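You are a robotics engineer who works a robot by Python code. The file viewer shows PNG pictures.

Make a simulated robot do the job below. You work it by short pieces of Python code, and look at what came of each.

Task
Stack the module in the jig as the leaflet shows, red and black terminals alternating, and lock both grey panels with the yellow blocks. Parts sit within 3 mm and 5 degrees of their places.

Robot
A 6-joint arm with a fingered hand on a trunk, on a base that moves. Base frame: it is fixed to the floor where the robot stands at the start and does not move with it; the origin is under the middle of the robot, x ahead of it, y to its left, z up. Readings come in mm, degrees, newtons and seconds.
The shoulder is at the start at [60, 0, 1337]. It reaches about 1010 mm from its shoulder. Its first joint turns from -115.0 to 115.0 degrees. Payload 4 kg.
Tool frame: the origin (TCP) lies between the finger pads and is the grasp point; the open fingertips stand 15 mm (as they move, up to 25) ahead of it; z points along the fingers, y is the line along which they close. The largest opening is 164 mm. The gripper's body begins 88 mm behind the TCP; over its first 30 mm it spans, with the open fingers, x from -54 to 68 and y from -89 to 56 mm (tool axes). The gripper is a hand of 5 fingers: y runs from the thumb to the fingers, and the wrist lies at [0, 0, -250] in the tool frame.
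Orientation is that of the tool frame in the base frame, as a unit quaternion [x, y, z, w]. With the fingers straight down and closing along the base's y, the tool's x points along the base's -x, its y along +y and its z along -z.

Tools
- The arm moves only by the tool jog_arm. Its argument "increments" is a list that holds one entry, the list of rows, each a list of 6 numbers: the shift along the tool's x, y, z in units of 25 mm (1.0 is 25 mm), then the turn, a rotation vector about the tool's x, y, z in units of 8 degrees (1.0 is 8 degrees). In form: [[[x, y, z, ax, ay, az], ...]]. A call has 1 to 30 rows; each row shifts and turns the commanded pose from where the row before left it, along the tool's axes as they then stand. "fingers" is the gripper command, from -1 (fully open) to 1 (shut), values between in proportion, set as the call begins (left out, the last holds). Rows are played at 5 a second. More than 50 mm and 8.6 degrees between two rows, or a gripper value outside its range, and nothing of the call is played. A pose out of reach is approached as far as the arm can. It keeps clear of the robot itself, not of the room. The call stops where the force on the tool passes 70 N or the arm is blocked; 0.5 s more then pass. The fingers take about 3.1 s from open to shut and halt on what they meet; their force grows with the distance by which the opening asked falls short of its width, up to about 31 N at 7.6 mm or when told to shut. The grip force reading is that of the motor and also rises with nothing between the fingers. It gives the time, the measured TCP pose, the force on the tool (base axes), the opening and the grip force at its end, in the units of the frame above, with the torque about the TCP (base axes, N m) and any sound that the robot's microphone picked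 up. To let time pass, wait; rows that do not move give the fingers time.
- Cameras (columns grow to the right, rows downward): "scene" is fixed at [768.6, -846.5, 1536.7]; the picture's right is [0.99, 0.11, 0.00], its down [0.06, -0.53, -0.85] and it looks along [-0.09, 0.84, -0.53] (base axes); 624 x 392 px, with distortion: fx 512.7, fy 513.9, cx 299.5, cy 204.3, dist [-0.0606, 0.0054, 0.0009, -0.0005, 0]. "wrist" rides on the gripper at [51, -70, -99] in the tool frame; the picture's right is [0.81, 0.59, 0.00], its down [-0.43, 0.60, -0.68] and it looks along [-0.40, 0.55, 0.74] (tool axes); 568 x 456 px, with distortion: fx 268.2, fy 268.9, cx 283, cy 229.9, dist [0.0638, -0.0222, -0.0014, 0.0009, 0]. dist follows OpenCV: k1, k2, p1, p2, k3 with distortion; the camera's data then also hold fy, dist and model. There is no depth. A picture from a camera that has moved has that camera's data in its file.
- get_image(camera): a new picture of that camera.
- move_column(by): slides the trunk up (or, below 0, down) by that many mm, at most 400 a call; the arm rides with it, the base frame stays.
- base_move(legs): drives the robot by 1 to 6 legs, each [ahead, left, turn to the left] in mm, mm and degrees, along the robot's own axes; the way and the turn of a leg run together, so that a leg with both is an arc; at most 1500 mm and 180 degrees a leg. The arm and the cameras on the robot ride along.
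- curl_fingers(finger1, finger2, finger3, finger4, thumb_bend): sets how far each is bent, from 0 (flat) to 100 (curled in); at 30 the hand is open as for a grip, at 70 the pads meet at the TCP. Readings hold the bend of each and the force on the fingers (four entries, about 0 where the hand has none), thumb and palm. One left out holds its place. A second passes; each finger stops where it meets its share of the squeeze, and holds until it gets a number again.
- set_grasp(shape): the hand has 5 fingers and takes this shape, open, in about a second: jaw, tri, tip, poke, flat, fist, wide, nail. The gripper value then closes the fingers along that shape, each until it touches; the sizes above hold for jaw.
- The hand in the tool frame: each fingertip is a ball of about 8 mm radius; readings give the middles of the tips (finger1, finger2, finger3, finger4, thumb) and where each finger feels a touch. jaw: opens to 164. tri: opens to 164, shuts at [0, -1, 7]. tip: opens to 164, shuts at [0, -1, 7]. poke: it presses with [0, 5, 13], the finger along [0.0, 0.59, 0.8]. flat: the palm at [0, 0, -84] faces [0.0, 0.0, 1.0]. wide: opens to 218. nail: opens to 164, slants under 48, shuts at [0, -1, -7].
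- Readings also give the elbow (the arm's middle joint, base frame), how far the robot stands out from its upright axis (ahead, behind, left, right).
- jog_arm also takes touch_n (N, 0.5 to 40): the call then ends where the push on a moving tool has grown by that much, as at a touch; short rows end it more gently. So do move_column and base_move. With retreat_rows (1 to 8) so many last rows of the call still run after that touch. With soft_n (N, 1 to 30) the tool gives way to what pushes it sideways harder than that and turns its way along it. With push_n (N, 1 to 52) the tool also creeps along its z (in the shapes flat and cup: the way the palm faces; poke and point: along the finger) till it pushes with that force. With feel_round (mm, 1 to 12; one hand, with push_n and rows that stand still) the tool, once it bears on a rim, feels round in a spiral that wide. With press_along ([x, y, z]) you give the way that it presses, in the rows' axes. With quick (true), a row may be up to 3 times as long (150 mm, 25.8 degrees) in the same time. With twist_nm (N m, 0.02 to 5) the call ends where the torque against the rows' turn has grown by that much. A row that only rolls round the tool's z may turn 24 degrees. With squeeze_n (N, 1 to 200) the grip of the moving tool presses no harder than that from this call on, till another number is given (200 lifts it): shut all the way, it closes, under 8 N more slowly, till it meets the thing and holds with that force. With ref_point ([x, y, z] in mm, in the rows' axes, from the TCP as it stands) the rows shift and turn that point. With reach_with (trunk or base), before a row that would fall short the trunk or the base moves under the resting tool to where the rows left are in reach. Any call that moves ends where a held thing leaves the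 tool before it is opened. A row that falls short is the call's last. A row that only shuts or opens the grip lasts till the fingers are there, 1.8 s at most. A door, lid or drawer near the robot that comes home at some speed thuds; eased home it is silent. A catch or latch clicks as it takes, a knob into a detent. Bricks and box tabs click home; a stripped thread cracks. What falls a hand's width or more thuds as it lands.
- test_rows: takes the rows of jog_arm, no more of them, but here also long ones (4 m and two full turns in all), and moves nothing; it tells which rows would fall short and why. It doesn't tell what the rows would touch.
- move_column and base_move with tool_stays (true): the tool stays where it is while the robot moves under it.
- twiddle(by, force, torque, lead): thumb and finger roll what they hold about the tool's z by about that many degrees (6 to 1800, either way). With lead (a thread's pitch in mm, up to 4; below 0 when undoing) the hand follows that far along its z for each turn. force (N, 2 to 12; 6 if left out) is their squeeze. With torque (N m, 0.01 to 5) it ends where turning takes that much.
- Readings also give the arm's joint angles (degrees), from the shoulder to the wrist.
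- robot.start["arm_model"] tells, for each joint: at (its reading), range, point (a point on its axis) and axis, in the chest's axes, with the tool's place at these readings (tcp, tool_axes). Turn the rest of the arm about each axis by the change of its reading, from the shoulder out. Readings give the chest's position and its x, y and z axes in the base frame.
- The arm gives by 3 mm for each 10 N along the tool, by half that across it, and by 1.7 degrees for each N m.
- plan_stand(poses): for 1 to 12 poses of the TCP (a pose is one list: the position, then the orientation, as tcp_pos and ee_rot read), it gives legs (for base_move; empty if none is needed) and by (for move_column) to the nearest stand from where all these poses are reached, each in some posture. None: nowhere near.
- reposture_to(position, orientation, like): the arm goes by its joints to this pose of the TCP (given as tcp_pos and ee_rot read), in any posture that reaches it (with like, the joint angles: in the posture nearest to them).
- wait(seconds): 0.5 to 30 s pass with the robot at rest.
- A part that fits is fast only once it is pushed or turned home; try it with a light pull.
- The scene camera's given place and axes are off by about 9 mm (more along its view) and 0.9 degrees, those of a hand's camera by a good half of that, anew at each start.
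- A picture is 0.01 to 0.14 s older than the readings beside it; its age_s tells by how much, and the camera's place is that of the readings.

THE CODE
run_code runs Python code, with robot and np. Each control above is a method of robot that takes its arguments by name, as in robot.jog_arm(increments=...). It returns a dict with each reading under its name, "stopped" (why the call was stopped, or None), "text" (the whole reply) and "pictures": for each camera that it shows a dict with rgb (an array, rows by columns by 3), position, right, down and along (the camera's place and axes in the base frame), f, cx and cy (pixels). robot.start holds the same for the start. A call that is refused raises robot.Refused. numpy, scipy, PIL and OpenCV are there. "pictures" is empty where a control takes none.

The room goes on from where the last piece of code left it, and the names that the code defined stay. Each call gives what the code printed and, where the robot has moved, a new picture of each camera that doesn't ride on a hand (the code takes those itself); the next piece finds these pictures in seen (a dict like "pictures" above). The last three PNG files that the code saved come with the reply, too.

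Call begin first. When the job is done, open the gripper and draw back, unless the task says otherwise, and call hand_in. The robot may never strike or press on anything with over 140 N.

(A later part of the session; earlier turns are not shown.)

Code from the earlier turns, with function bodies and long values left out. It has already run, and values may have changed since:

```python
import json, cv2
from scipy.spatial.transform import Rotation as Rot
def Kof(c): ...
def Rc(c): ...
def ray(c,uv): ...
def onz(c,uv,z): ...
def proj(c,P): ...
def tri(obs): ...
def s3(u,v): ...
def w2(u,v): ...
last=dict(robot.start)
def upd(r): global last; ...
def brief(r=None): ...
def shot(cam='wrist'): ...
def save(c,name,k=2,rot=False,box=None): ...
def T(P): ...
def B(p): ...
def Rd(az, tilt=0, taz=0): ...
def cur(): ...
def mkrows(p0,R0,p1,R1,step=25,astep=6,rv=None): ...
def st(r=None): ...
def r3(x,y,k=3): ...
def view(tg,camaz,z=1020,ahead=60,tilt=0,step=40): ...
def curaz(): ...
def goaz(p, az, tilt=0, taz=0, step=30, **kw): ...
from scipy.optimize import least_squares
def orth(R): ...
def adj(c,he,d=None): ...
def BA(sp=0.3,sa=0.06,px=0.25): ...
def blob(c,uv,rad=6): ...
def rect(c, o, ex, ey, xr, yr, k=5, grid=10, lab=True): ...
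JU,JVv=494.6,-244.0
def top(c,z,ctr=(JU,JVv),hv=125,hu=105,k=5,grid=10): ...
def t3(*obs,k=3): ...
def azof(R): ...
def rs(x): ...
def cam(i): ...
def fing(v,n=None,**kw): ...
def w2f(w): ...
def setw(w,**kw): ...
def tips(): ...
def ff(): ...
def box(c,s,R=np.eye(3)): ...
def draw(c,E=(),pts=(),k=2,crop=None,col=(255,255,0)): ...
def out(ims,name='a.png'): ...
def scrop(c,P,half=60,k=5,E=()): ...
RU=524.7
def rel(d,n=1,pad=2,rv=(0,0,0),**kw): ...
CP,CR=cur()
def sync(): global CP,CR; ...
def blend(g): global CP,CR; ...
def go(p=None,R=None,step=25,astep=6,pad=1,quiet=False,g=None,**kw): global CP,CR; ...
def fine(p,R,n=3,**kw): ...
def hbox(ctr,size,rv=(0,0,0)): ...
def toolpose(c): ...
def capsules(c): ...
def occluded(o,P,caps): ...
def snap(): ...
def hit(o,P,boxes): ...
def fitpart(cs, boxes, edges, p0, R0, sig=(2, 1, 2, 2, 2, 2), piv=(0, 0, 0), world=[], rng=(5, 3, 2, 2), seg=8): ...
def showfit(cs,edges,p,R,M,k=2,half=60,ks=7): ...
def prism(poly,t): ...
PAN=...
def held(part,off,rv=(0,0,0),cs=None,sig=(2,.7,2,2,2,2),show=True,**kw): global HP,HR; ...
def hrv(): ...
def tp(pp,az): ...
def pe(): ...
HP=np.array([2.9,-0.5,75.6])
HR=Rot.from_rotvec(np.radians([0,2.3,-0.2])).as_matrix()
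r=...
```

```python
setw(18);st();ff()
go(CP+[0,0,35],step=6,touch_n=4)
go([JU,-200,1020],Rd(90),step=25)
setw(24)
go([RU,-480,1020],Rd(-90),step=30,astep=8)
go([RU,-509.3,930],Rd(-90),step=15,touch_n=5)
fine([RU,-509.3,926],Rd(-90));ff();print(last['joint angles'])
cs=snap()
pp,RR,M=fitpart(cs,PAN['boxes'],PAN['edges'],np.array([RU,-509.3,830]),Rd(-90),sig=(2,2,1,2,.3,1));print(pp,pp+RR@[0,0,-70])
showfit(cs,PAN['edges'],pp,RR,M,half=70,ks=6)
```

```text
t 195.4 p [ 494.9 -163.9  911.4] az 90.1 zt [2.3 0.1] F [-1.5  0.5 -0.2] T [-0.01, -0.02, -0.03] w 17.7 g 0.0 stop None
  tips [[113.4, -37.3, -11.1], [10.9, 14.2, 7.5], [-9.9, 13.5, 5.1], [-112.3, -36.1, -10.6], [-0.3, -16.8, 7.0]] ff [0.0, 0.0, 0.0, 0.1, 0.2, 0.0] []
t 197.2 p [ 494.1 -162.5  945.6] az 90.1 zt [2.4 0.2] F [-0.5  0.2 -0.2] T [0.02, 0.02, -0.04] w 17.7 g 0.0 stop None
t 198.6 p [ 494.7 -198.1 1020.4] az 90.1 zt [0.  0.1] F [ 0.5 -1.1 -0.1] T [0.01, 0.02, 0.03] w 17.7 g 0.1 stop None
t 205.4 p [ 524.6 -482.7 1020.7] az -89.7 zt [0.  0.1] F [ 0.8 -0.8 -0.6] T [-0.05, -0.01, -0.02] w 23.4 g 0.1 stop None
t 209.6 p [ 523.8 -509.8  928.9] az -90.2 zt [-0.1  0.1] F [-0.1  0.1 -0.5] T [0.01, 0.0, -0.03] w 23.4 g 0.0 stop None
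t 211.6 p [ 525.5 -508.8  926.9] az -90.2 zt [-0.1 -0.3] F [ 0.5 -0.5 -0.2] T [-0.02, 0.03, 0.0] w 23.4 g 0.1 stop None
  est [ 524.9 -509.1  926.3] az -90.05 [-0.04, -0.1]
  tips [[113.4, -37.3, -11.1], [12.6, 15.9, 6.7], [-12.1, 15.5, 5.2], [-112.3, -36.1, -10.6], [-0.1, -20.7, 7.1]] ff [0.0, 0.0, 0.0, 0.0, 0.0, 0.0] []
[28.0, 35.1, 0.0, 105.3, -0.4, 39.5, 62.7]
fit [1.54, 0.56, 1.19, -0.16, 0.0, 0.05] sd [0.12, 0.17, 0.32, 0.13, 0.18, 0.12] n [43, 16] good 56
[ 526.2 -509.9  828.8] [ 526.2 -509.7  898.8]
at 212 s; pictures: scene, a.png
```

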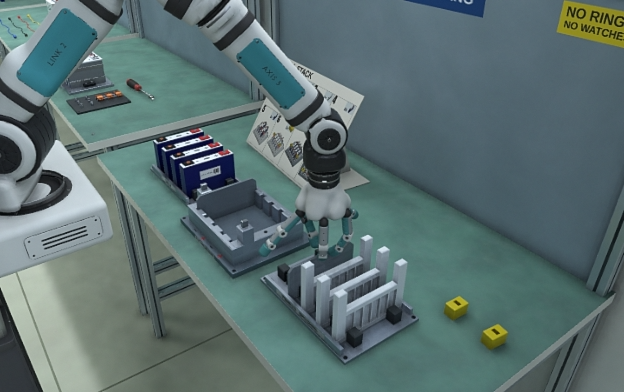

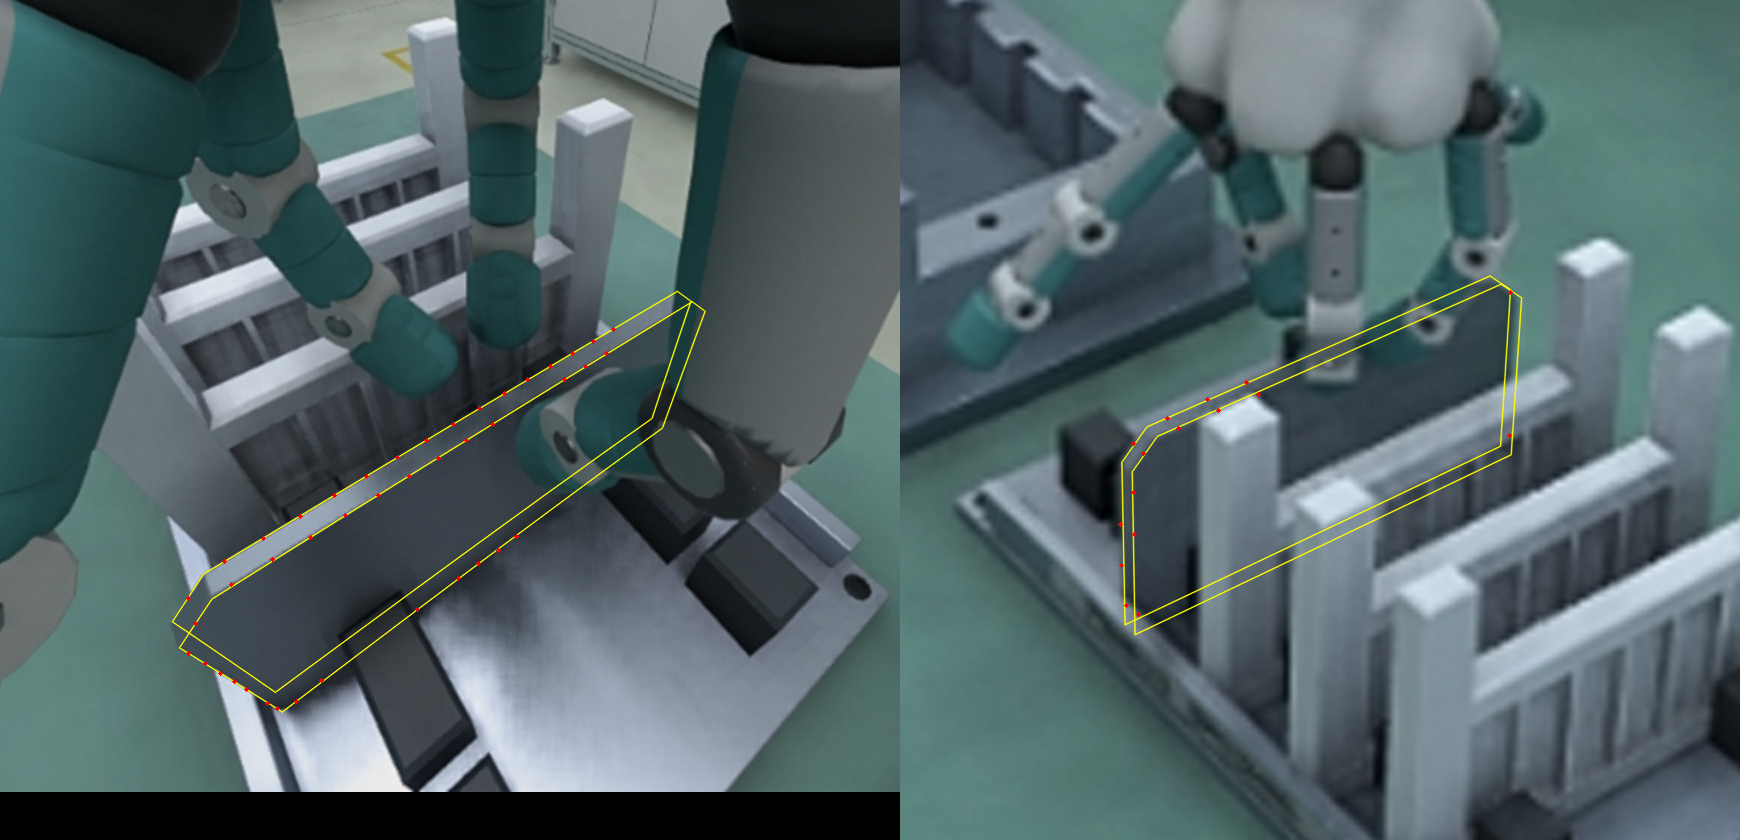

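```python
go([525.2,-509.7,905],Rd(-90),step=4,touch_n=4)
r=fing(1,3,squeeze_n=15);r=fing(1,3);st();ff()
go(CP+[0,0,32],step=5,pad=1);ff()
go(CP*[1,1,0]+[0,0,1030],step=12,pad=1)
go([JU,JVv-80,1030],Rd(-90),step=15,pad=1)
go([JU,JVv-79.5,1002],Rd(-90),step=8,pad=3);ff()
cs=held(PAN,[0,0,75.5],(0,0,0),rng=(8,5,3,2,2))
```

```text
t 213.2 p [ 525.5 -510.   904.8] az -90.2 zt [-0.1 -0.3] F [ 0.7 -0.5  0. ] T [0.01, 0.02, 0.0] w 23.4 g 0.1 stop None
t 216.3 p [ 525.6 -509.7  904.9] az -90.2 zt [-0.1 -0.3] F [-0.2 -0.1  1.1] T [-0.02, -0.01, 0.0] w 2.6 g 15.3 stop None
  tips [[99.6, -31.7, 0.4], [5.6, 9.0, 7.3], [-5.7, 8.9, 7.1], [-90.1, -28.9, 5.3], [0.3, -8.4, 6.9]] ff [0.0, 9.9, 10.1, 0.1, 13.9, 0.0] ['touch: [-, [4.1, 5.0, 6.9], [-4.0, 4.7, 6.6], -, [-0.6, -3.4, 7.2]]']
t 218.7 p [ 524.8 -509.4  937.6] az -90.2 zt [-0.1 -0.3] F [ 0.1 -1.1 -2.6] T [-0.02, -0.02, 0.02] w 2.4 g 15.0 stop None
  tips [[99.6, -31.7, 0.4], [5.6, 9.0, 7.3], [-5.7, 8.9, 7.1], [-89.7, -28.4, 5.0], [0.3, -8.4, 6.9]] ff [0.0, 9.8, 10.2, 0.1, 14.3, 0.0] ['touch: [-, [4.2, 4.8, 7.4], [-5.2, 4.9, 7.2], -, [0.0, -2.6, 7.2]]']
t 220.7 p [ 522.8 -510.1 1031.9] az -90.2 zt [-0.  -0.4] F [ 0.1  0.3 -2.3] T [-0.04, -0.0, 0.03] w 2.4 g 14.7 stop None
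t 224.4 p [ 495.4 -323.2 1030.7] az -89.8 zt [0.1 0.6] F [-0.1  0.1 -2.2] T [0.02, -0.01, 0.0] w 2.2 g 15.0 stop None
t 225.9 p [ 493.8 -323.8 1001.4] az -90.3 zt [ 0.  -0.3] F [ 0.4 -0.3 -1.7] T [0.0, -0.01, -0.03] w 2.4 g 14.5 stop None
  tips [[99.6, -31.7, 0.4], [6.3, 8.0, 5.8], [-6.8, 8.0, 5.8], [-89.7, -28.4, 5.0], [0.3, -8.4, 6.9]] ff [0.0, 10.3, 10.7, 0.1, 14.9, 0.0] ['touch: [-, [3.7, 4.6, 6.5], [-5.5, 3.9, 7.0], -, [0.0, -2.6, 6.6]]']
fit [0.26, -0.7, -1.14, -1.07, 0.78, 0.58] sd [0.27, 0.19, 0.27, 0.11, 0.23, 0.15] n [33, 21] good 47
in hand [1.19, 0.59, 74.34] [-1.07, 0.78, 0.58]  ends rel. jig [[-80.6, -81.9, 925.5], [84.4, -83.7, 928.2]]
at 226 s; pictures: scene, a.png
```

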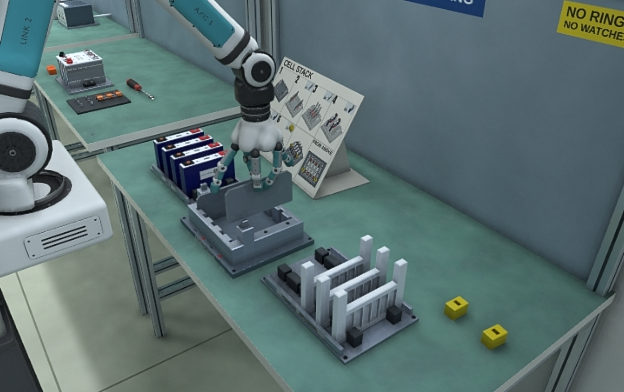

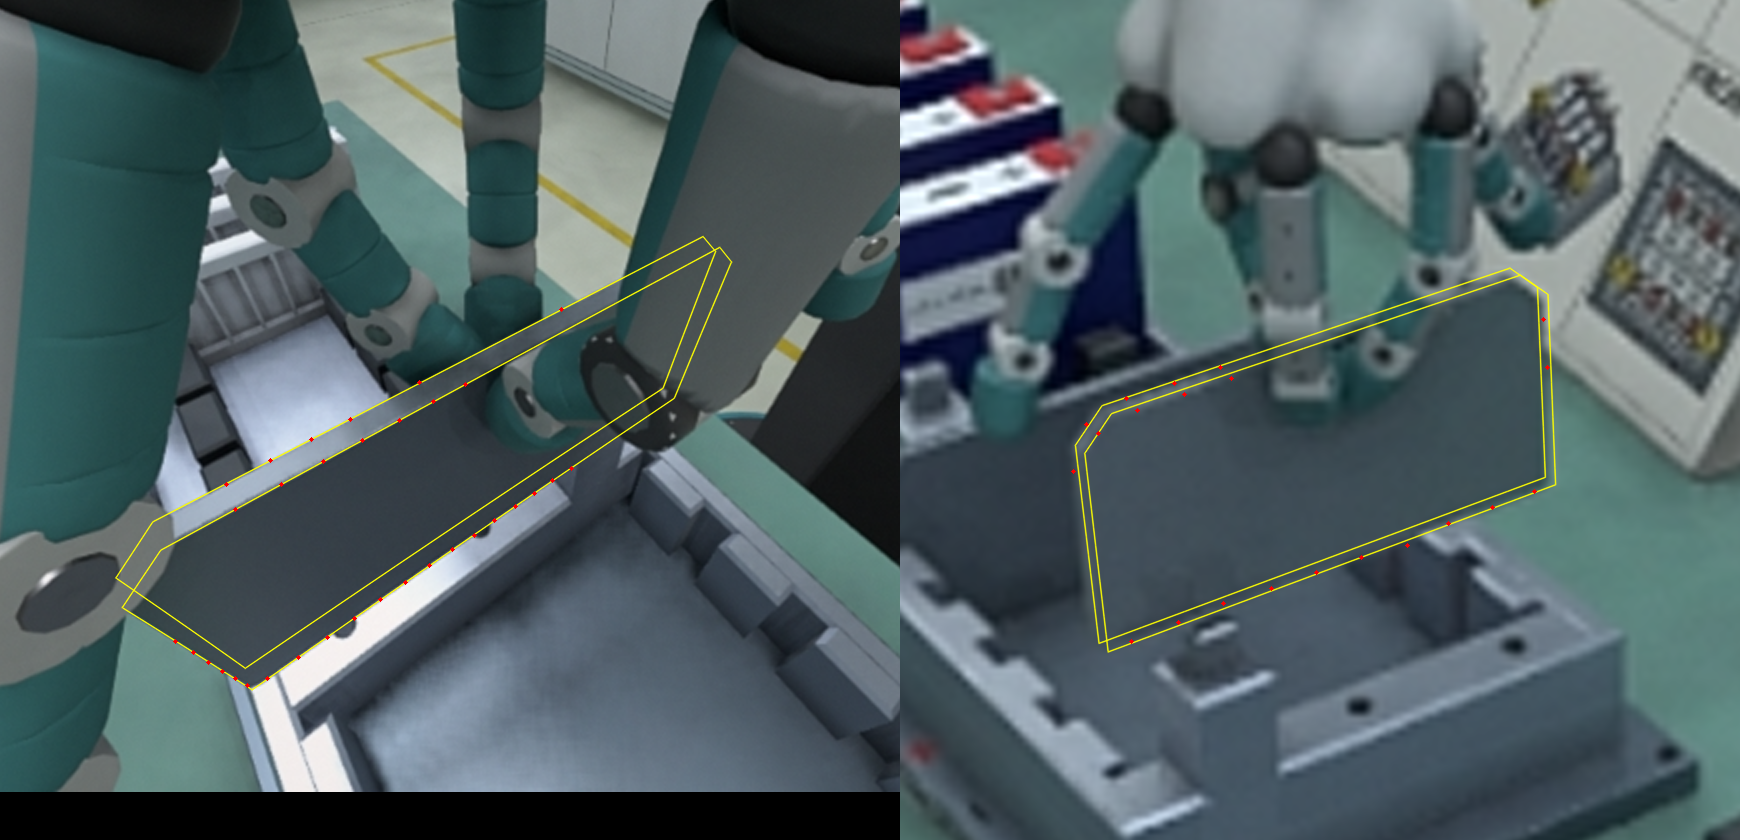

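```python
import inspect
def fitpart(cs,boxes,edges,p0,R0,sig=(2,1,2,2,2,2),piv=(0,0,0),world=[],rng=(5,3,2,2),seg=8):
    global DW
    piv=np.array(piv,float);A=[cam(c) for c in cs];SC=[a['rgb'].shape[1]==624 for a in A]
    def pose(x,sc_=False):
        R=R0@Rot.from_rotvec(np.radians(x[3:6])).as_matrix();return p0+R0@(x[:3]+piv)-R@piv+(x[6:9] if sc_ else 0),R
    x=np.zeros(9);IM=[cv2.GaussianBlur(np.sqrt(c['rgb'].astype('f4')+4),(0,0),0.6) for c in cs]
    for rg in rng:
        M=[]
        for ci,(c,a) in enumerate(zip(cs,A)):
            sc_=SC[ci];p,R=pose(x,sc_);caps=capsules(c) if 'tips' in c else []
            for e0,e1 in edges:
                L=np.linalg.norm(e1-e0);n=max(1,int(L/(seg*(2 if sc_ else 1))))
                for j in range(n):
                    Q=e0+(e1-e0)*((j+np.linspace(.15,.85,6))/n)[:,None];W=p+Q@R.T
                    if ((W-a['position'])@a['along']).min()<20: continue
                    if hit(a['position'],W,[(p+R@np.array(b[0],float),b[1],R) for b in boxes]+world).any() or occluded(a['position'],W,caps).any(): continue
                    uv=proj(a,W);H,Wd=a['rgb'].shape[:2]
                    if uv.min()<6 or uv[:,0].max()>Wd-7 or uv[:,1].max()>H-7: continue
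                    t=uv[-1]-uv[0]
                    if np.linalg.norm(t)<1.5: continue
                    t/=np.linalg.norm(t);nn=np.array([-t[1],t[0]]);r_=rg*(0.5 if sc_ else 1);o=np.arange(-r_-.5,r_+.51,.25)
                    S=(uv[:,None,:]+o[None,:,None]*nn).astype('f4');pr=cv2.remap(IM[ci],S[...,0],S[...,1],cv2.INTER_CUBIC).mean(0)
                    g=np.linalg.norm(pr[4:]-pr[:-4],axis=1);oo=o[2:-2]
                    pk=[i for i in range(1,len(g)-1) if g[i]>=g[i-1] and g[i]>g[i+1] and g[i]>0.35]
                    if not pk: continue
                    i=max(pk,key=lambda i:min(g[i],1.5)*np.exp(-.5*(oo[i]/r_*1.5)**2));off=oo[i]+.25*.5*(g[i-1]-g[i+1])/(g[i-1]-2*g[i]+g[i+1])
                    Qm=Q.mean(0);M.append((ci,Qm,proj(a,p+R@Qm)[0]+off*nn,nn))
        CI=np.array([m[0] for m in M]);QQ=np.array([m[1] for m in M]);UV=np.array([m[2] for m in M]);NN=np.array([m[3] for m in M])
        def res(x):
            r=np.zeros(len(M))
            for ci,a in enumerate(A):
                k=CI==ci;p,R=pose(x,SC[ci])
                if k.any(): r[k]=((proj(a,p+QQ[k]@R.T)-UV[k])*NN[k]).sum(1)/0.45
            r=np.sign(r)*np.sqrt(np.log1p(r*r))
            return np.r_[r,x[:6]/np.array(sig),x[6:]/0.7]
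        s=least_squares(res,x);x=s.x
    sd=np.sqrt(np.diag(np.linalg.inv(s.jac.T@s.jac)));rr=res(x)[:-9];DW=x[6:]
    print('fit',x.round(2).tolist(),'sd',sd[:6].round(2).tolist(),'n',np.bincount(CI).tolist(),'good',int((abs(rr)<1).sum()))
    return (*pose(x),M)
cs=held(PAN,HP,hrv(),cs=cs,show=False)
go(*tp([JU,JVv-77,924],-90),step=3,astep=1)
go(*tp([JU,JVv-77,900],-90),step=4,touch_n=3)
go(*tp([JU,JVv-79.5,885],-90),step=4,touch_n=3,pad=3);pe()
cs=held(PAN,HP,hrv())
```

```text
fit [-0.04, -0.02, -0.03, 0.0, 0.02, -0.0, -1.28, 0.57, -0.48] sd [0.29, 0.33, 0.51, 0.15, 0.22, 0.14] n [33, 28] good 57
in hand [1.17, 0.56, 74.32] [-1.07, 0.8, 0.58]  ends rel. jig [[-80.6, -81.9, 925.5], [84.4, -83.6, 928.3]]
t 226.7 p [ 495.1 -323.3  996.6] az -89.1 zt [-1.1  1. ] F [-0.   0.4 -2.1] T [-0.02, 0.03, 0.0] w 2.4 g 15.1 stop None
t 228.3 p [ 494.1 -321.1  974. ] az -89.1 zt [-1.   0.9] F [ 0.3  0.4 -2.7] T [-0.01, 0.01, 0.01] w 2.4 g 15.1 stop None
t 229.9 p [ 494.8 -324.2  959.4] az -89.7 zt [-1.  1.] F [ 0.3  0.  -1.8] T [0.04, -0.02, -0.02] w 2.3 g 15.0 stop None
   part bottom rel jig [  0.1 -79.5 885.1] est [  0.  -79.5 885. ]
fit [-0.19, -0.07, 0.28, 0.03, 0.09, -0.35, -0.5, 0.37, -0.14] sd [0.32, 0.34, 0.51, 0.29, 0.25, 0.21] n [23, 28] good 47
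in hand [1.1, 0.46, 74.6] [-1.04, 0.89, 0.23]  ends rel. jig [[-83.0, -81.4, 885.1], [82.0, -81.2, 884.7]]
at 230 s; pictures: scene, a.png
```

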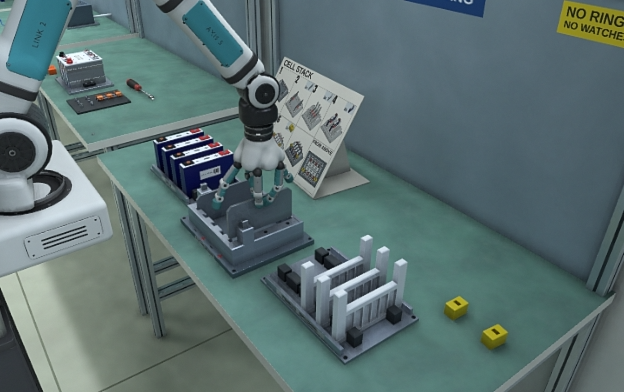

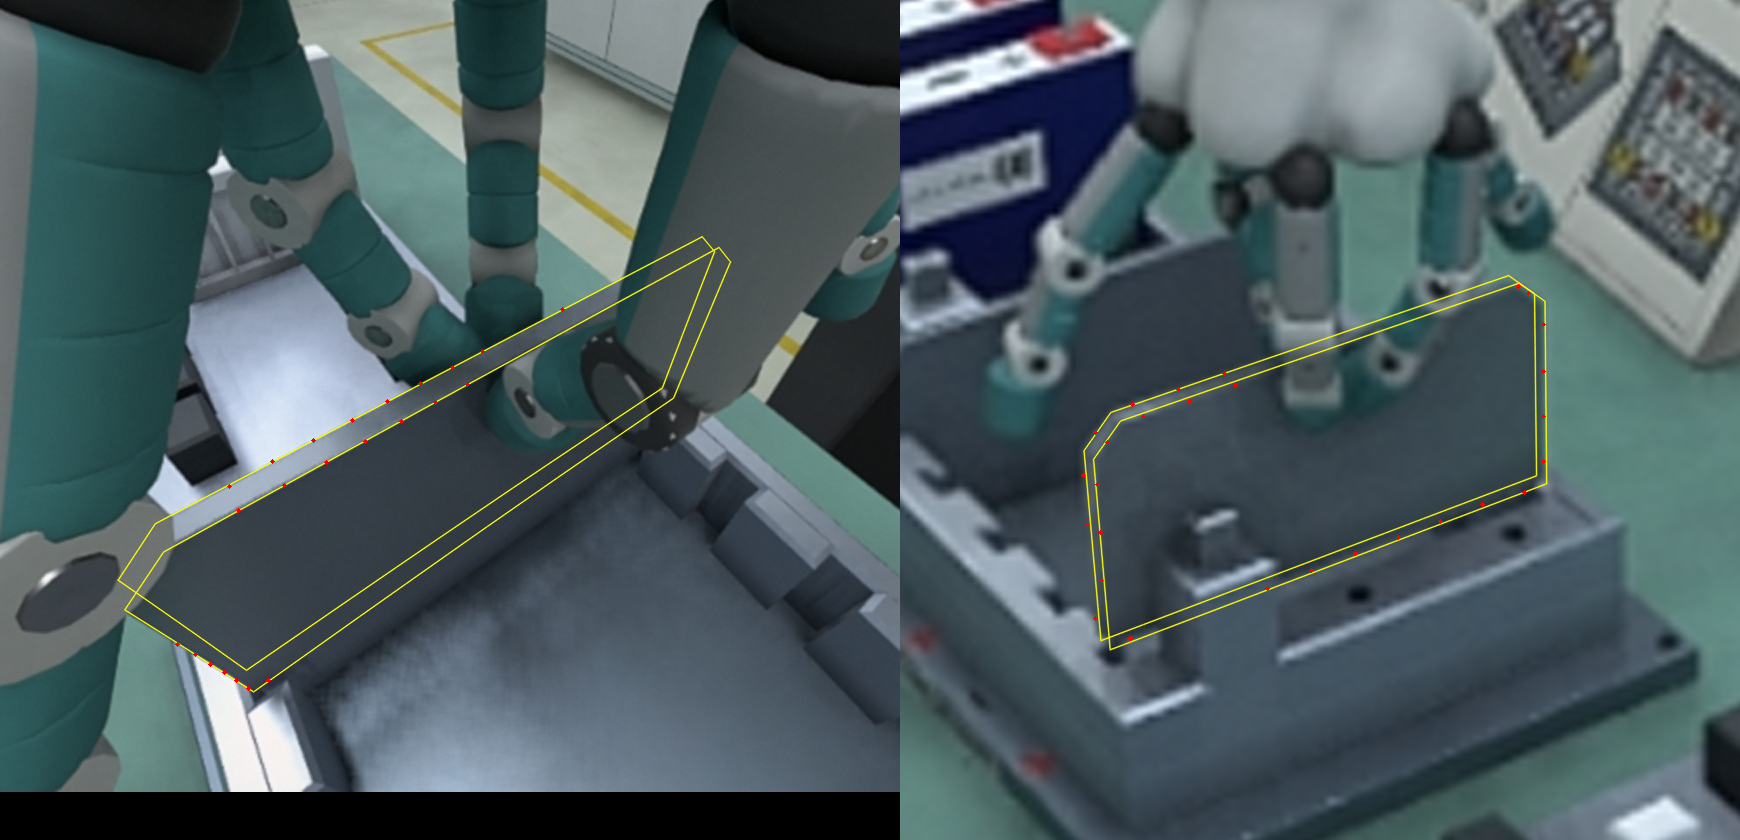

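```python
def insert(v,az,u=None,zs=((866,2,3),(845,3,4),(832,1.2,3))):
    for z,stp,tn in zs:
        r=go(*tp([JU if u is None else u,JVv+v,z],az),step=stp,touch_n=tn,pad=1,g=0.2);pe()
        if r['stopped']: break
    upd(robot.wait(seconds=0.5));st();ff()
    return (cur()[0]+cur()[1]@HP)[2]
z=insert(-79.6,-90)
```

```text
t 231.9 p [ 494.9 -326.1  949.2] az -89.7 zt [-1.  1.] F [ 1.8  1.1 -0.3] T [0.02, -0.04, -0.02] w 2.1 g 15.8 stop stopped in row 7: the force on the tool changed by as much as was asked; the commanded pose now lies on the row's line, as far along as the tool got
   part bottom rel jig [  0.1 -81.2 874.6] est [  0.1 -81.2 874.6]
t 232.4 p [ 495.  -326.   949.1] az -89.7 zt [-1.  1.] F [ 1.   0.6 -0.7] T [-0.04, 0.03, -0.01] w 2.1 g 15.4 stop None
  tips [[99.6, -31.7, 0.4], [6.0, 8.2, 6.9], [-6.8, 8.0, 5.8], [-89.7, -28.4, 5.0], [0.3, -8.4, 6.9]] ff [0.1, 10.6, 10.8, 0.0, 16.3, 0.0] ['touch: [-, [5.1, 4.4, 7.0], [-5.1, 3.2, 6.8], -, [1.0, -2.9, 6.2]]']
at 232 s; pictures: scene
```

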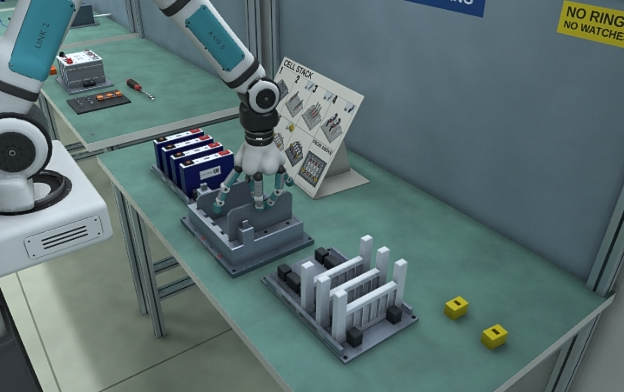

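```python
cs=held(PAN,HP,hrv())
```

```text
fit [0.61, 0.2, 0.48, 0.81, -1.09, 0.16, -0.74, 0.09, -0.66] sd [0.35, 0.34, 0.54, 0.3, 0.27, 0.26] n [23, 21] good 40
in hand [0.44, -0.29, 75.09] [-0.23, -0.2, 0.4]  ends rel. jig [[-82.4, -80.4, 877.3], [82.6, -80.5, 873.6]]
at 232 s; pictures: a.png
```

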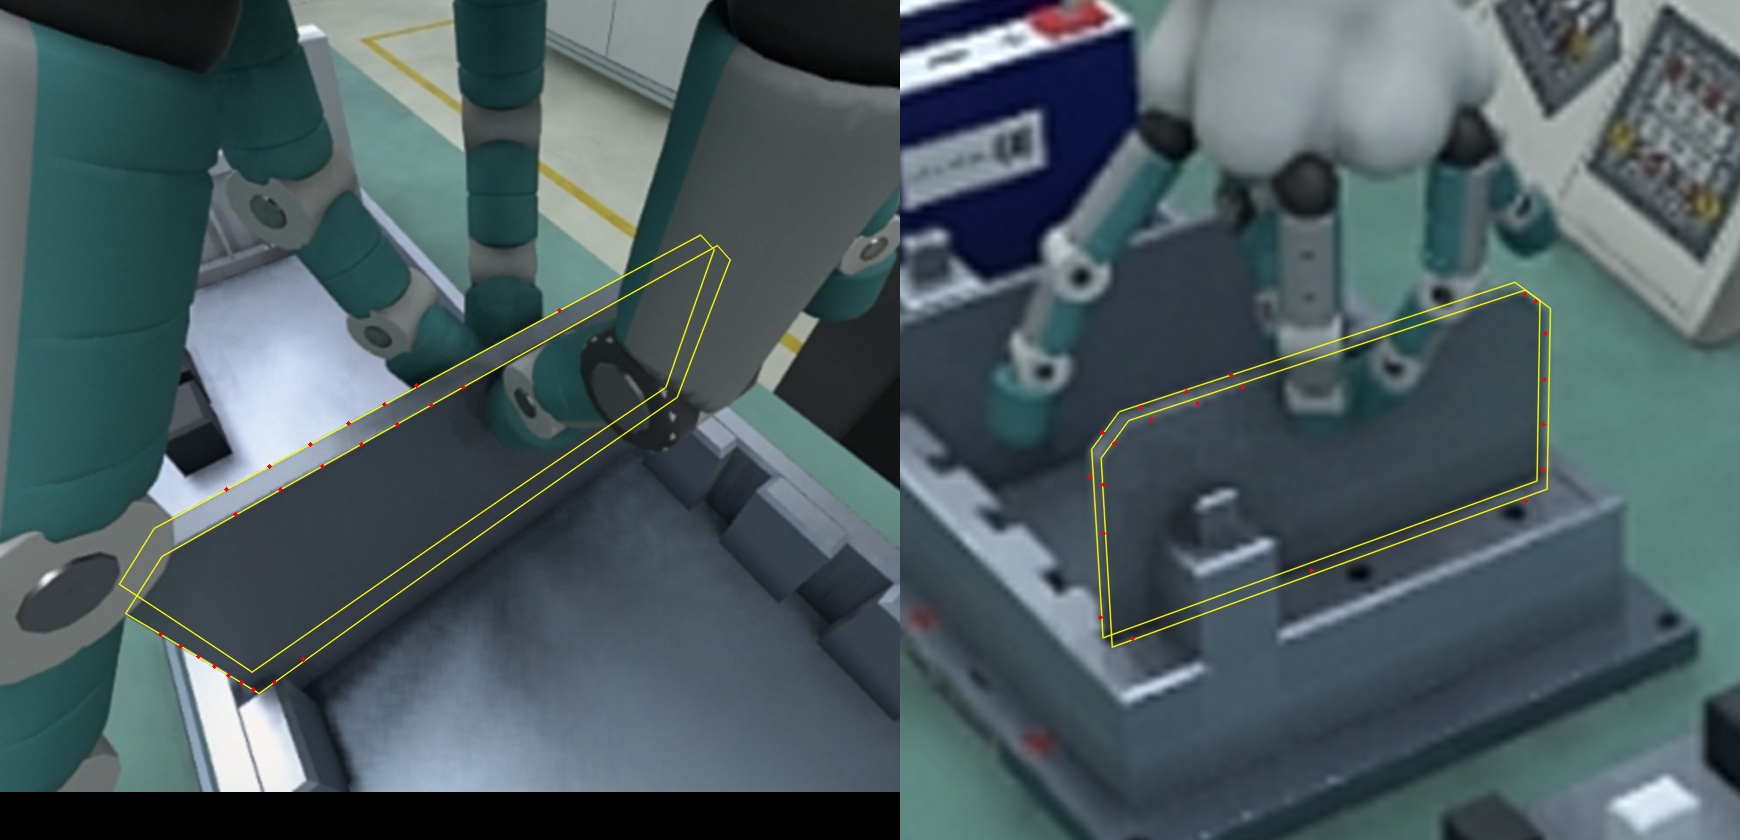

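```python
go(CP+[1.2,0.8,1.5],step=2,pad=2,g=0.1)
HP=np.array([0.6,0.0,74.8]);HR=Rot.from_rotvec(np.radians([-0.5,0.1,0.3])).as_matrix()
z=insert(-79.9,-90,u=JU+0.9)
```

```text
t 233.3 p [ 495.  -324.4  949.9] az -89.7 zt [-1.  1.] F [-0.4 -1.  -1.9] T [0.0, 0.0, 0.01] w 2.1 g 14.4 stop None
t 234.7 p [ 495.7 -324.5  940.8] az -89.7 zt [-0.1  0.5] F [-0.6 -0.  -1.8] T [-0.0, 0.01, 0.02] w 1.7 g 15.2 stop None
   part bottom rel jig [  1.6 -79.8 866. ] est [  1.  -79.9 866. ]
t 236.7 p [ 494.2 -323.8  919.7] az -89.8 zt [0.2 0.3] F [ 0.7 -0.3 -1.7] T [0.01, 0.0, -0.02] w 1.5 g 14.6 stop None
   part bottom rel jig [  0.5 -79.5 844.9] est [  0.8 -79.8 845. ]
t 239.4 p [ 495.5 -323.6  909.5] az -89.8 zt [0.2 0.3] F [-0.7  0.3  0.8] T [0.0, 0.05, 0.01] w 2.3 g 15.7 stop stopped in row 11: the force on the tool changed by as much as was asked; the commanded pose now lies on the row's line, as far along as the tool got
   part bottom rel jig [  1.8 -79.3 834.7] est [  1.8 -79.3 834.7]
t 239.9 p [ 495.5 -323.6  909.5] az -89.8 zt [0.2 0.3] F [-0.6 -0.8 -0.4] T [-0.01, -0.03, -0.01] w 2.3 g 14.9 stop None
  tips [[99.6, -31.7, 0.4], [6.4, 7.7, 6.9], [-5.5, 7.3, 5.8], [-89.7, -28.4, 5.0], [0.3, -8.4, 6.9]] ff [0.0, 10.6, 11.8, 0.1, 16.3, 0.0] ['touch: [-, [4.2, 3.7, 7.1], [-5.5, 3.9, 7.5], -, [-0.3, -3.2, 7.9]]']
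at 240 s; pictures: scene
```

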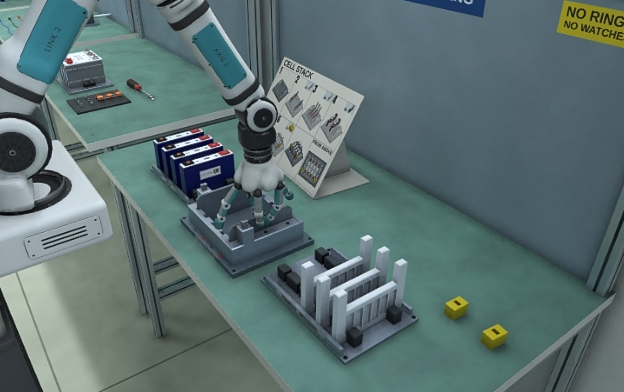

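```python
setw(18);st()
go(CP+[0,0,35],step=6,touch_n=4)
go([JU,-340,1010],Rd(-90),step=25)
setw(28)
SPC=dict(boxes=[((0,0,-37.25),(165,14,74.5)),((-72.5,0,-59.25),(20,14,118.5)),((72.5,0,-59.25),(20,14,118.5))],
 edges=prism([(-82.5,0),(82.5,0),(82.5,-118.5),(62.5,-118.5),(62.5,-74.5),(-62.5,-74.5),(-62.5,-118.5),(-82.5,-118.5)],14),L=165)
def over(part,u,v,az,z,off,z0=1010,show=True):
    go([u,v+off,z0],Rd(az),step=30,astep=8)
    go([u,v+off,z+4],Rd(az),step=8,touch_n=4)
    fine([u,v+off,z],Rd(az),n=2);ff()
    cs=snap()
    pp,RR,M=fitpart(cs,part['boxes'],part['edges'],np.array([u,v,830.]),Rd(az),sig=(2,2,1,2,.3,1));print(pp,pp+RR@[0,0,-70],'tool',cs[0]['tool'][0])
    if show: showfit(cs,part['edges'],pp,RR,M,half=70,ks=6)
    return pp+RR@[0,0,-70]-cs[0]['tool'][0]
d=over(SPC,RU,-559.2,-90,928,-1.1);print(d)
```

```text
t 241.9 p [ 495.6 -323.6  909.6] az -89.8 zt [0.3 0.2] F [-1.4 -0.4  0.1] T [-0.04, -0.02, -0.03] w 17.9 g 0.1 stop None
t 243.7 p [ 494.6 -323.8  945. ] az -89.8 zt [0.3 0.2] F [-0.2 -0.7  0.1] T [0.02, 0.01, 0.01] w 17.9 g 0.0 stop None
t 244.8 p [ 495.2 -341.5 1011.1] az -89.7 zt [-0.3  0.2] F [-0.1 -0.   0.1] T [-0.01, -0.02, 0.0] w 17.9 g 0.0 stop None
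t 249.0 p [ 524.5 -559.6 1010.1] az -90.3 zt [0.1 0.2] F [-0.3 -0.7 -0.4] T [0.02, -0.01, -0.01] w 27.5 g 0.1 stop None
t 252.7 p [ 524.3 -560.6  930.9] az -90.3 zt [0.1 0.2] F [-0.  -0.6 -0.6] T [-0.04, -0.0, -0.02] w 27.5 g 0.0 stop None
t 253.8 p [ 524.9 -560.5  927.1] az -89.7 zt [-0.4 -0.2] F [-0.2  0.2 -0.5] T [0.01, 0.01, 0.0] w 27.5 g 0.1 stop None
  est [ 524.8 -560.4  927.7] az -89.91 [-0.13, -0.06]
  tips [[112.4, -36.6, -11.2], [13.2, 18.3, 6.2], [-11.9, 16.8, 6.6], [-111.2, -36.0, -8.9], [-0.8, -21.8, 6.7]] ff [0.0, 0.1, 0.0, 0.0, 0.0, 0.1] []
fit [-0.17, 1.57, -0.12, -0.63, 0.19, -0.11, 0.05, -0.25, -0.3] sd [0.14, 0.16, 0.35, 0.1, 0.08, 0.09] n [50, 24] good 69
[ 524.5 -560.8  830.1] [ 524.3 -560.   900.1] tool [ 523.2 -562.4  926.8]
[  1.1   2.4 -26.7]
at 254 s; pictures: scene, a.png
```

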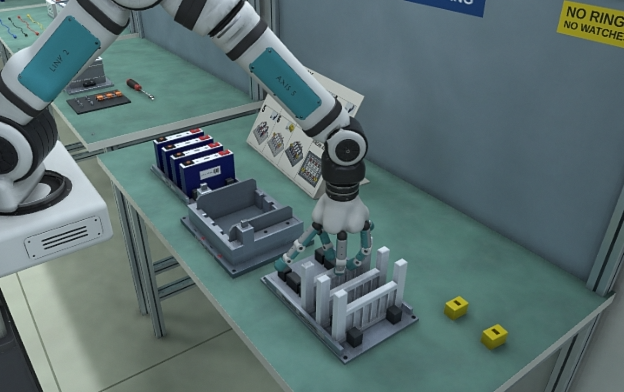

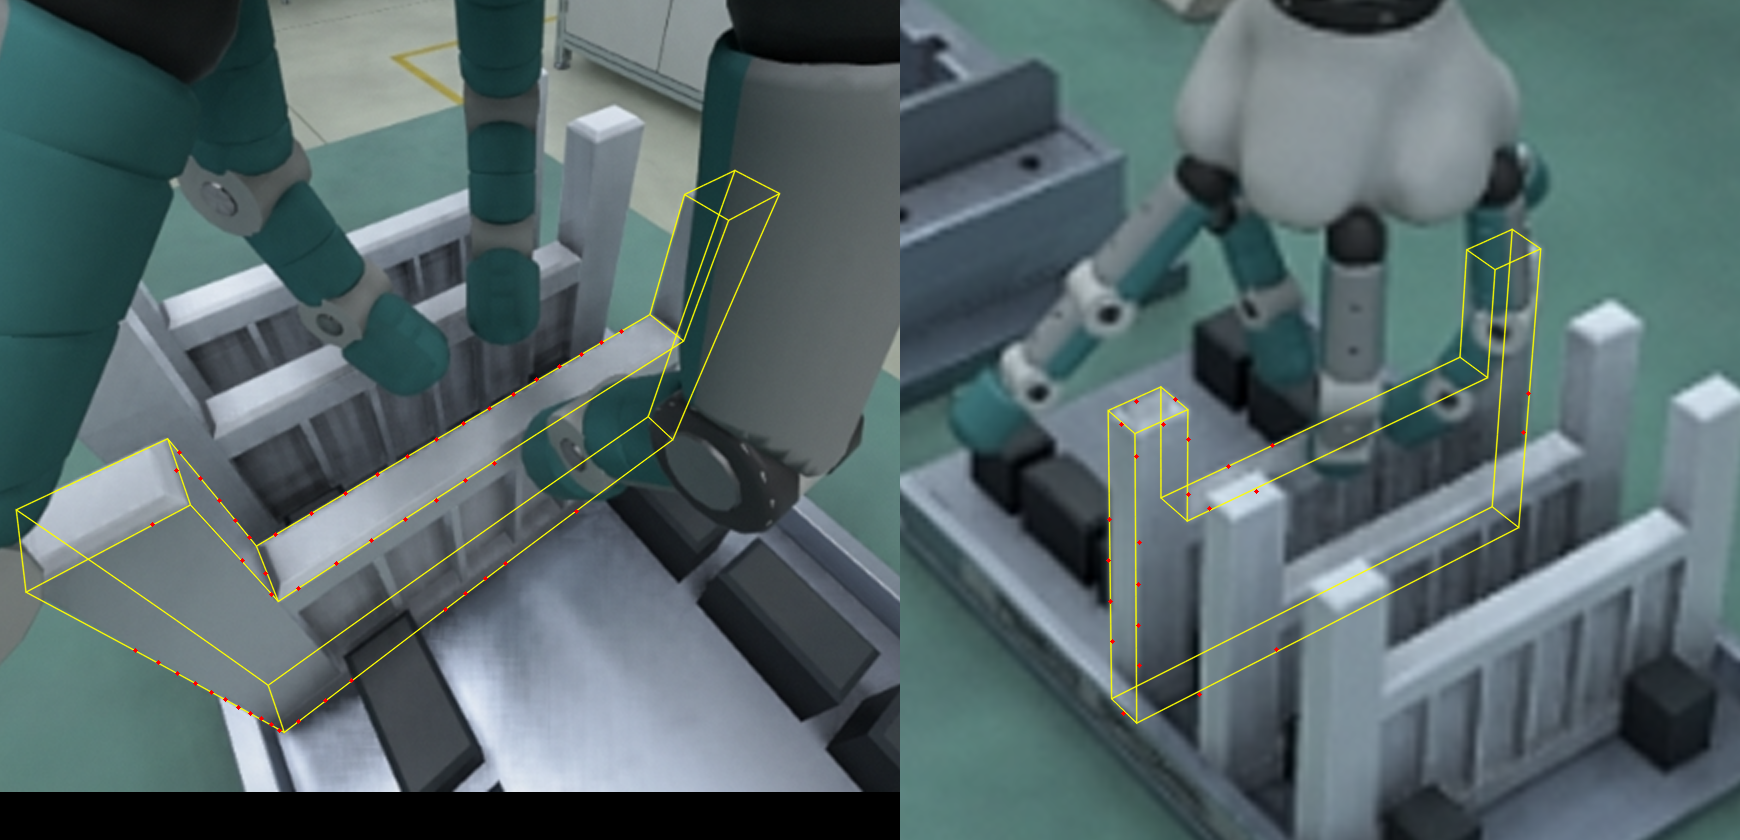

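```python
go(CP*[1,1,0]+[0.8,0.9,906.3],Rd(-90),step=4,touch_n=4,g=0.2)
r=fing(1,3,squeeze_n=15);r=fing(1,3);st();ff()
go(CP+[0,0,32],step=5,pad=2);ff()
cs=held(SPC,[0,-1.1,76],(0,0,0),rng=(8,5,3,2,2))
```

```text
t 255.4 p [ 524.9 -558.4  905.5] az -90.0 zt [-0.1 -0.1] F [-0.3  0.9  0.4] T [-0.02, 0.03, 0.02] w 27.5 g 0.1 stop None
t 257.8 p [ 525.  -558.3  905.5] az -90.0 zt [-0.1 -0.1] F [0.5 0.4 1.1] T [0.01, 0.01, -0.02] w 11.3 g 15.4 stop None
  tips [[90.6, -29.2, 5.5], [6.8, 10.7, 5.4], [-7.8, 10.8, 5.3], [-96.1, -31.3, 2.1], [-0.3, -14.8, 6.1]] ff [0.0, 7.8, 9.9, 0.0, 15.9, 0.1] ['touch: [-, [6.7, 5.6, 6.0], [-5.5, 6.1, 6.7], -, [-0.2, -8.5, 5.9]]']
t 259.7 p [ 525.5 -559.2  938.3] az -90.0 zt [-0.  -0.1] F [-0.6  0.7 -0.9] T [0.02, -0.01, -0.02] w 11.2 g 15.9 stop None
  tips [[88.9, -28.5, 4.6], [6.8, 10.7, 5.4], [-6.8, 9.9, 6.7], [-89.1, -29.7, 4.1], [-0.3, -14.8, 6.1]] ff [0.1, 7.6, 9.9, 0.0, 16.0, 0.0] ['touch: [-, [6.7, 5.9, 5.6], [-5.7, 6.2, 7.0], -, [0.0, -9.3, 5.9]]']
fit [-0.09, -0.94, -0.48, -2.52, 2.79, 0.1, 0.63, -0.18, 0.31] sd [0.12, 0.3, 0.45, 0.15, 0.12, 0.13] n [31, 26] good 46
in hand [3.27, 1.0, 75.37] [-2.52, 2.79, 0.1]  ends rel. jig [[-48.1, -315.9, 859.0], [116.7, -315.9, 867.2]]
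at 260 s; pictures: scene, a.png
```

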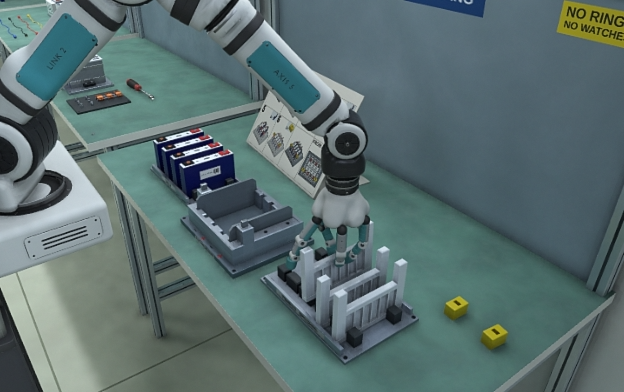

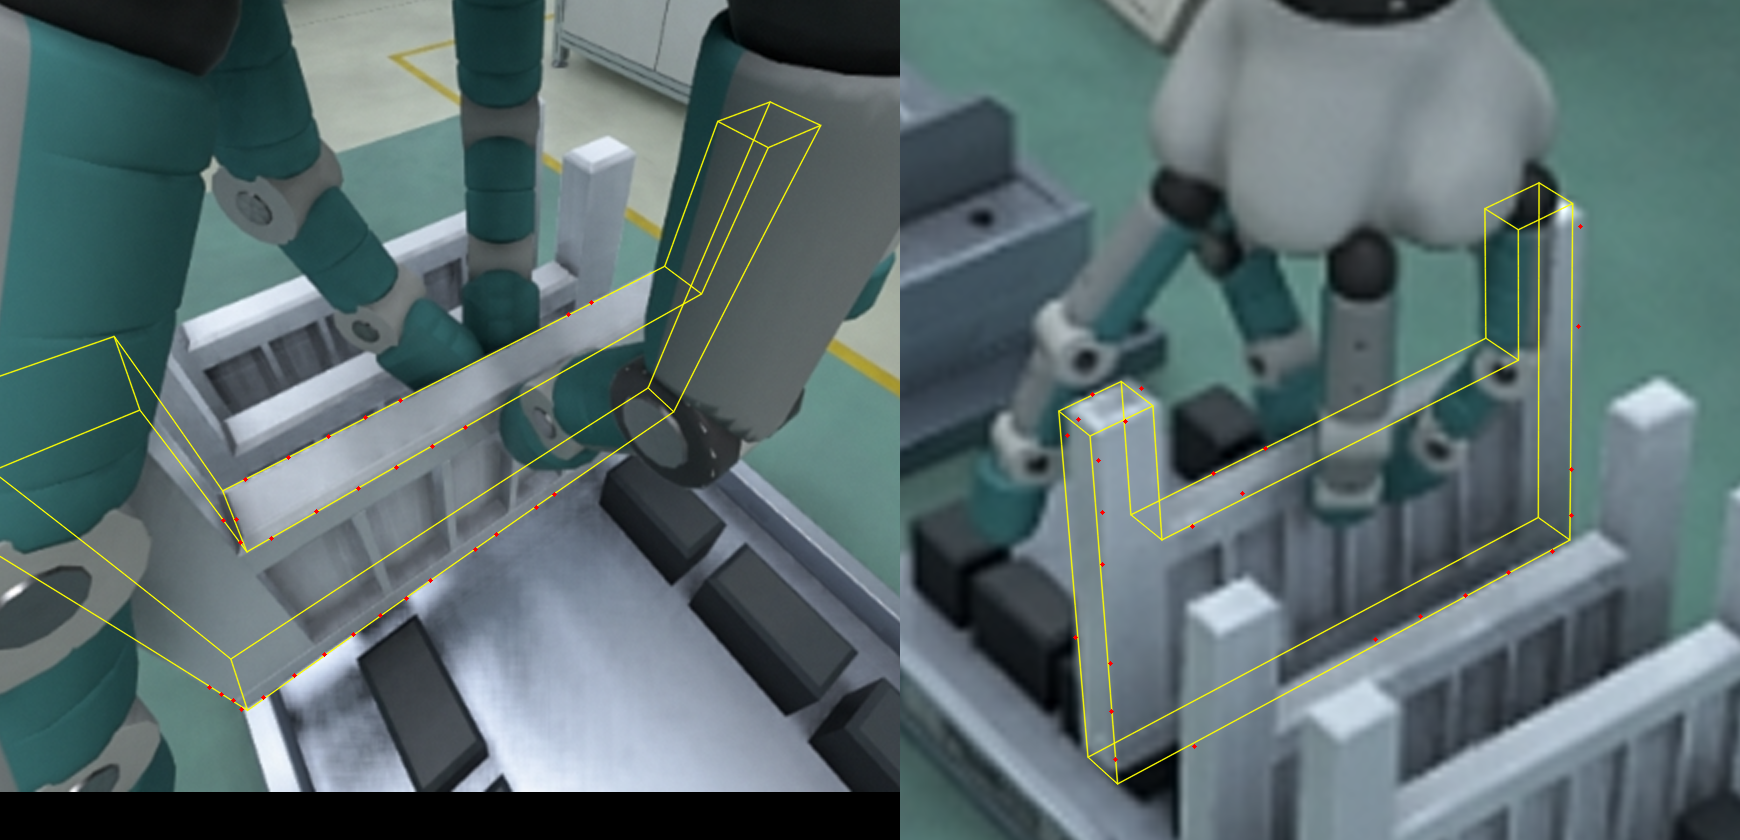

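```python
go(CP*[1,1,0]+[0,0,1035],step=12,pad=1)
go(*tp([JU,JVv-42,958],-90),step=15,pad=1)
go(*tp([JU,JVv-42,925],-90),step=8,pad=3,touch_n=4);ff()
cs=held(SPC,HP,hrv(),rng=(8,5,3,2,2))
```

```text
t 261.9 p [ 524.7 -559.6 1035.7] az -90.0 zt [-0.1 -0.2] F [ 0.2  0.1 -0.5] T [-0.01, 0.02, 0.01] w 10.9 g 14.7 stop None
t 266.7 p [ 494.  -288.1 1033.7] az -90.1 zt [-2.5  2.8] F [-0.3  0.1 -0.7] T [0.02, -0.02, 0.05] w 11.0 g 15.1 stop None
t 268.8 p [ 495.6 -286.9 1001.3] az -90.0 zt [-2.9  2.3] F [ 0.2 -0.1 -0.6] T [0.0, -0.01, -0.02] w 10.9 g 15.1 stop None
  tips [[88.9, -28.5, 4.6], [8.4, 10.0, 5.7], [-6.8, 9.9, 6.7], [-89.1, -29.7, 4.1], [-0.3, -13.9, 7.7]] ff [0.1, 7.0, 10.9, 0.0, 17.4, 0.0] ['touch: [-, [8.4, 4.8, 6.1], [-7.5, 5.5, 7.4], -, [0.0, -9.3, 6.8]]']
fit [-0.07, -1.04, -0.3, 0.25, 0.14, 0.49, -0.34, 0.14, -0.11] sd [0.1, 0.28, 0.5, 0.15, 0.13, 0.12] n [29, 38] good 53
in hand [3.35, -0.35, 75.13] [-2.26, 2.94, 0.58]  ends rel. jig [[-81.8, -40.1, 927.1], [83.2, -41.5, 927.1]]
at 269 s; pictures: scene, a.png
```

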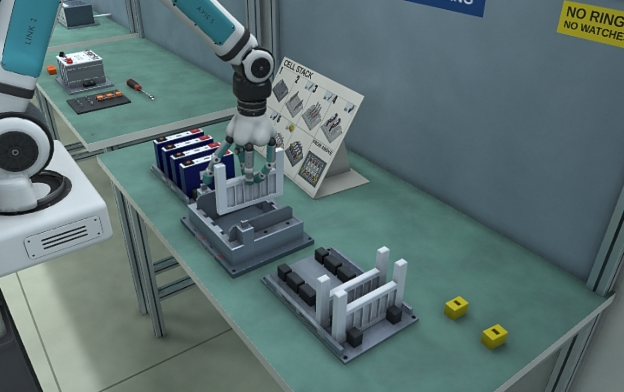

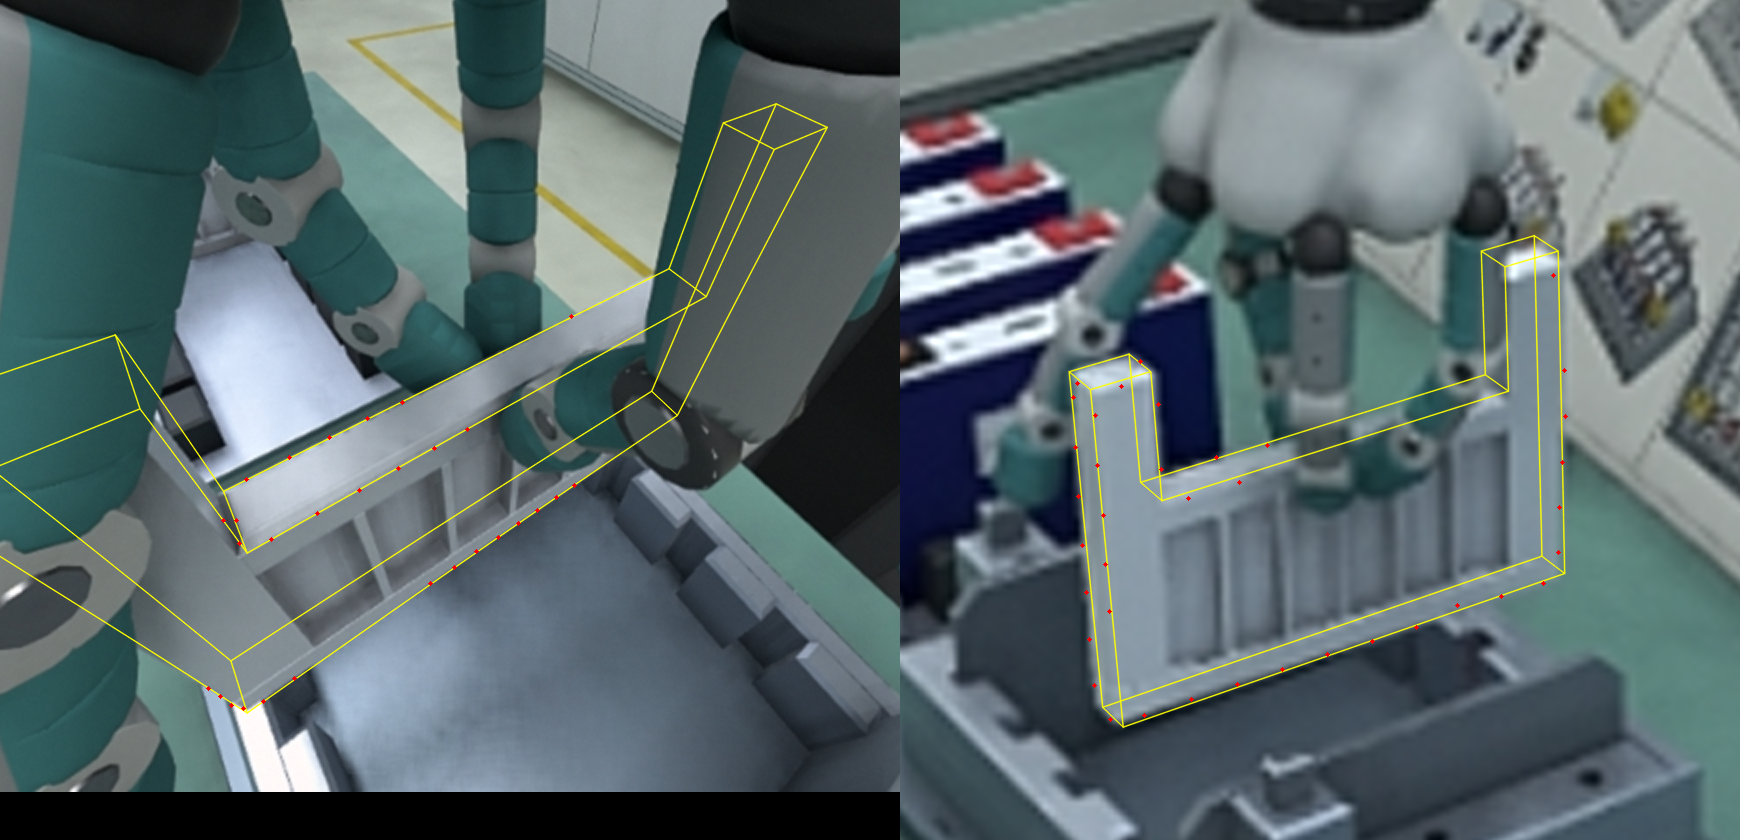

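```python
import re
def touches():
    l=[l for l in last['text'].split('\n') if l.startswith('touch:')]
    return eval(l[0][6:].strip().replace('-,','None,').replace(' -]',' None]')) if l else None
def gripy():
    t=np.array(last['fingertips']);return ((t[1,1]+t[2,1])/2+t[4,1])/2
def held2(part,cs=None,show=True,gy=None,**kw):
    # start from the last estimate, moved so that the part's middle plane lies between the fingertips
    rv=hrv();off=HP.copy();y=(off+HR@[0,0,7-off[2]])[1];off[1]+=(gripy()-0.1 if gy is None else gy)-y
    return held(part,off,rv,cs=cs,sig=(2,.35,2,2,2,2),show=show,**kw)
print(gripy())
cs=held2(SPC,cs=cs,show=False)
go(*tp([JU+0.5,JVv-42,895],-90),step=6,touch_n=3)
go(*tp([JU+0.5,JVv-42,884],-90),step=3,touch_n=3,pad=3);pe()
cs=held2(SPC)
```

```text
-1.9750000000000005
fit [0.06, -0.57, 0.69, 0.14, 0.1, -0.04, -0.34, 0.37, 0.29] sd [0.09, 0.23, 0.41, 0.13, 0.13, 0.11] n [30, 40] good 54
in hand [3.58, -0.07, 75.84] [-2.13, 3.04, 0.54]  ends rel. jig [[-81.6, -40.4, 926.2], [83.4, -41.7, 926.5]]
t 270.5 p [ 495.8 -289.2  970.5] az -89.5 zt [-3.   2.5] F [ 0.5 -1.  -0.9] T [0.01, 0.0, 0.02] w 11.5 g 14.9 stop None
t 272.0 p [ 494.9 -289.7  960.2] az -89.5 zt [-3.   2.5] F [ 0.  -0.1 -1.2] T [-0.0, 0.03, 0.0] w 11.5 g 15.0 stop None
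   part bottom rel jig [ -0.1 -42.3 884.4] est [  0.3 -42.1 884.1]
fit [0.13, -0.64, -0.21, 0.49, -0.2, -0.14, 0.05, 0.36, 0.65] sd [0.1, 0.23, 0.44, 0.12, 0.12, 0.11] n [33, 32] good 56
in hand [3.47, -0.84, 75.67] [-1.64, 2.84, 0.39]  ends rel. jig [[-81.9, -42.7, 883.8], [83.1, -41.9, 883.5]]
at 272 s; pictures: scene, a.png
```

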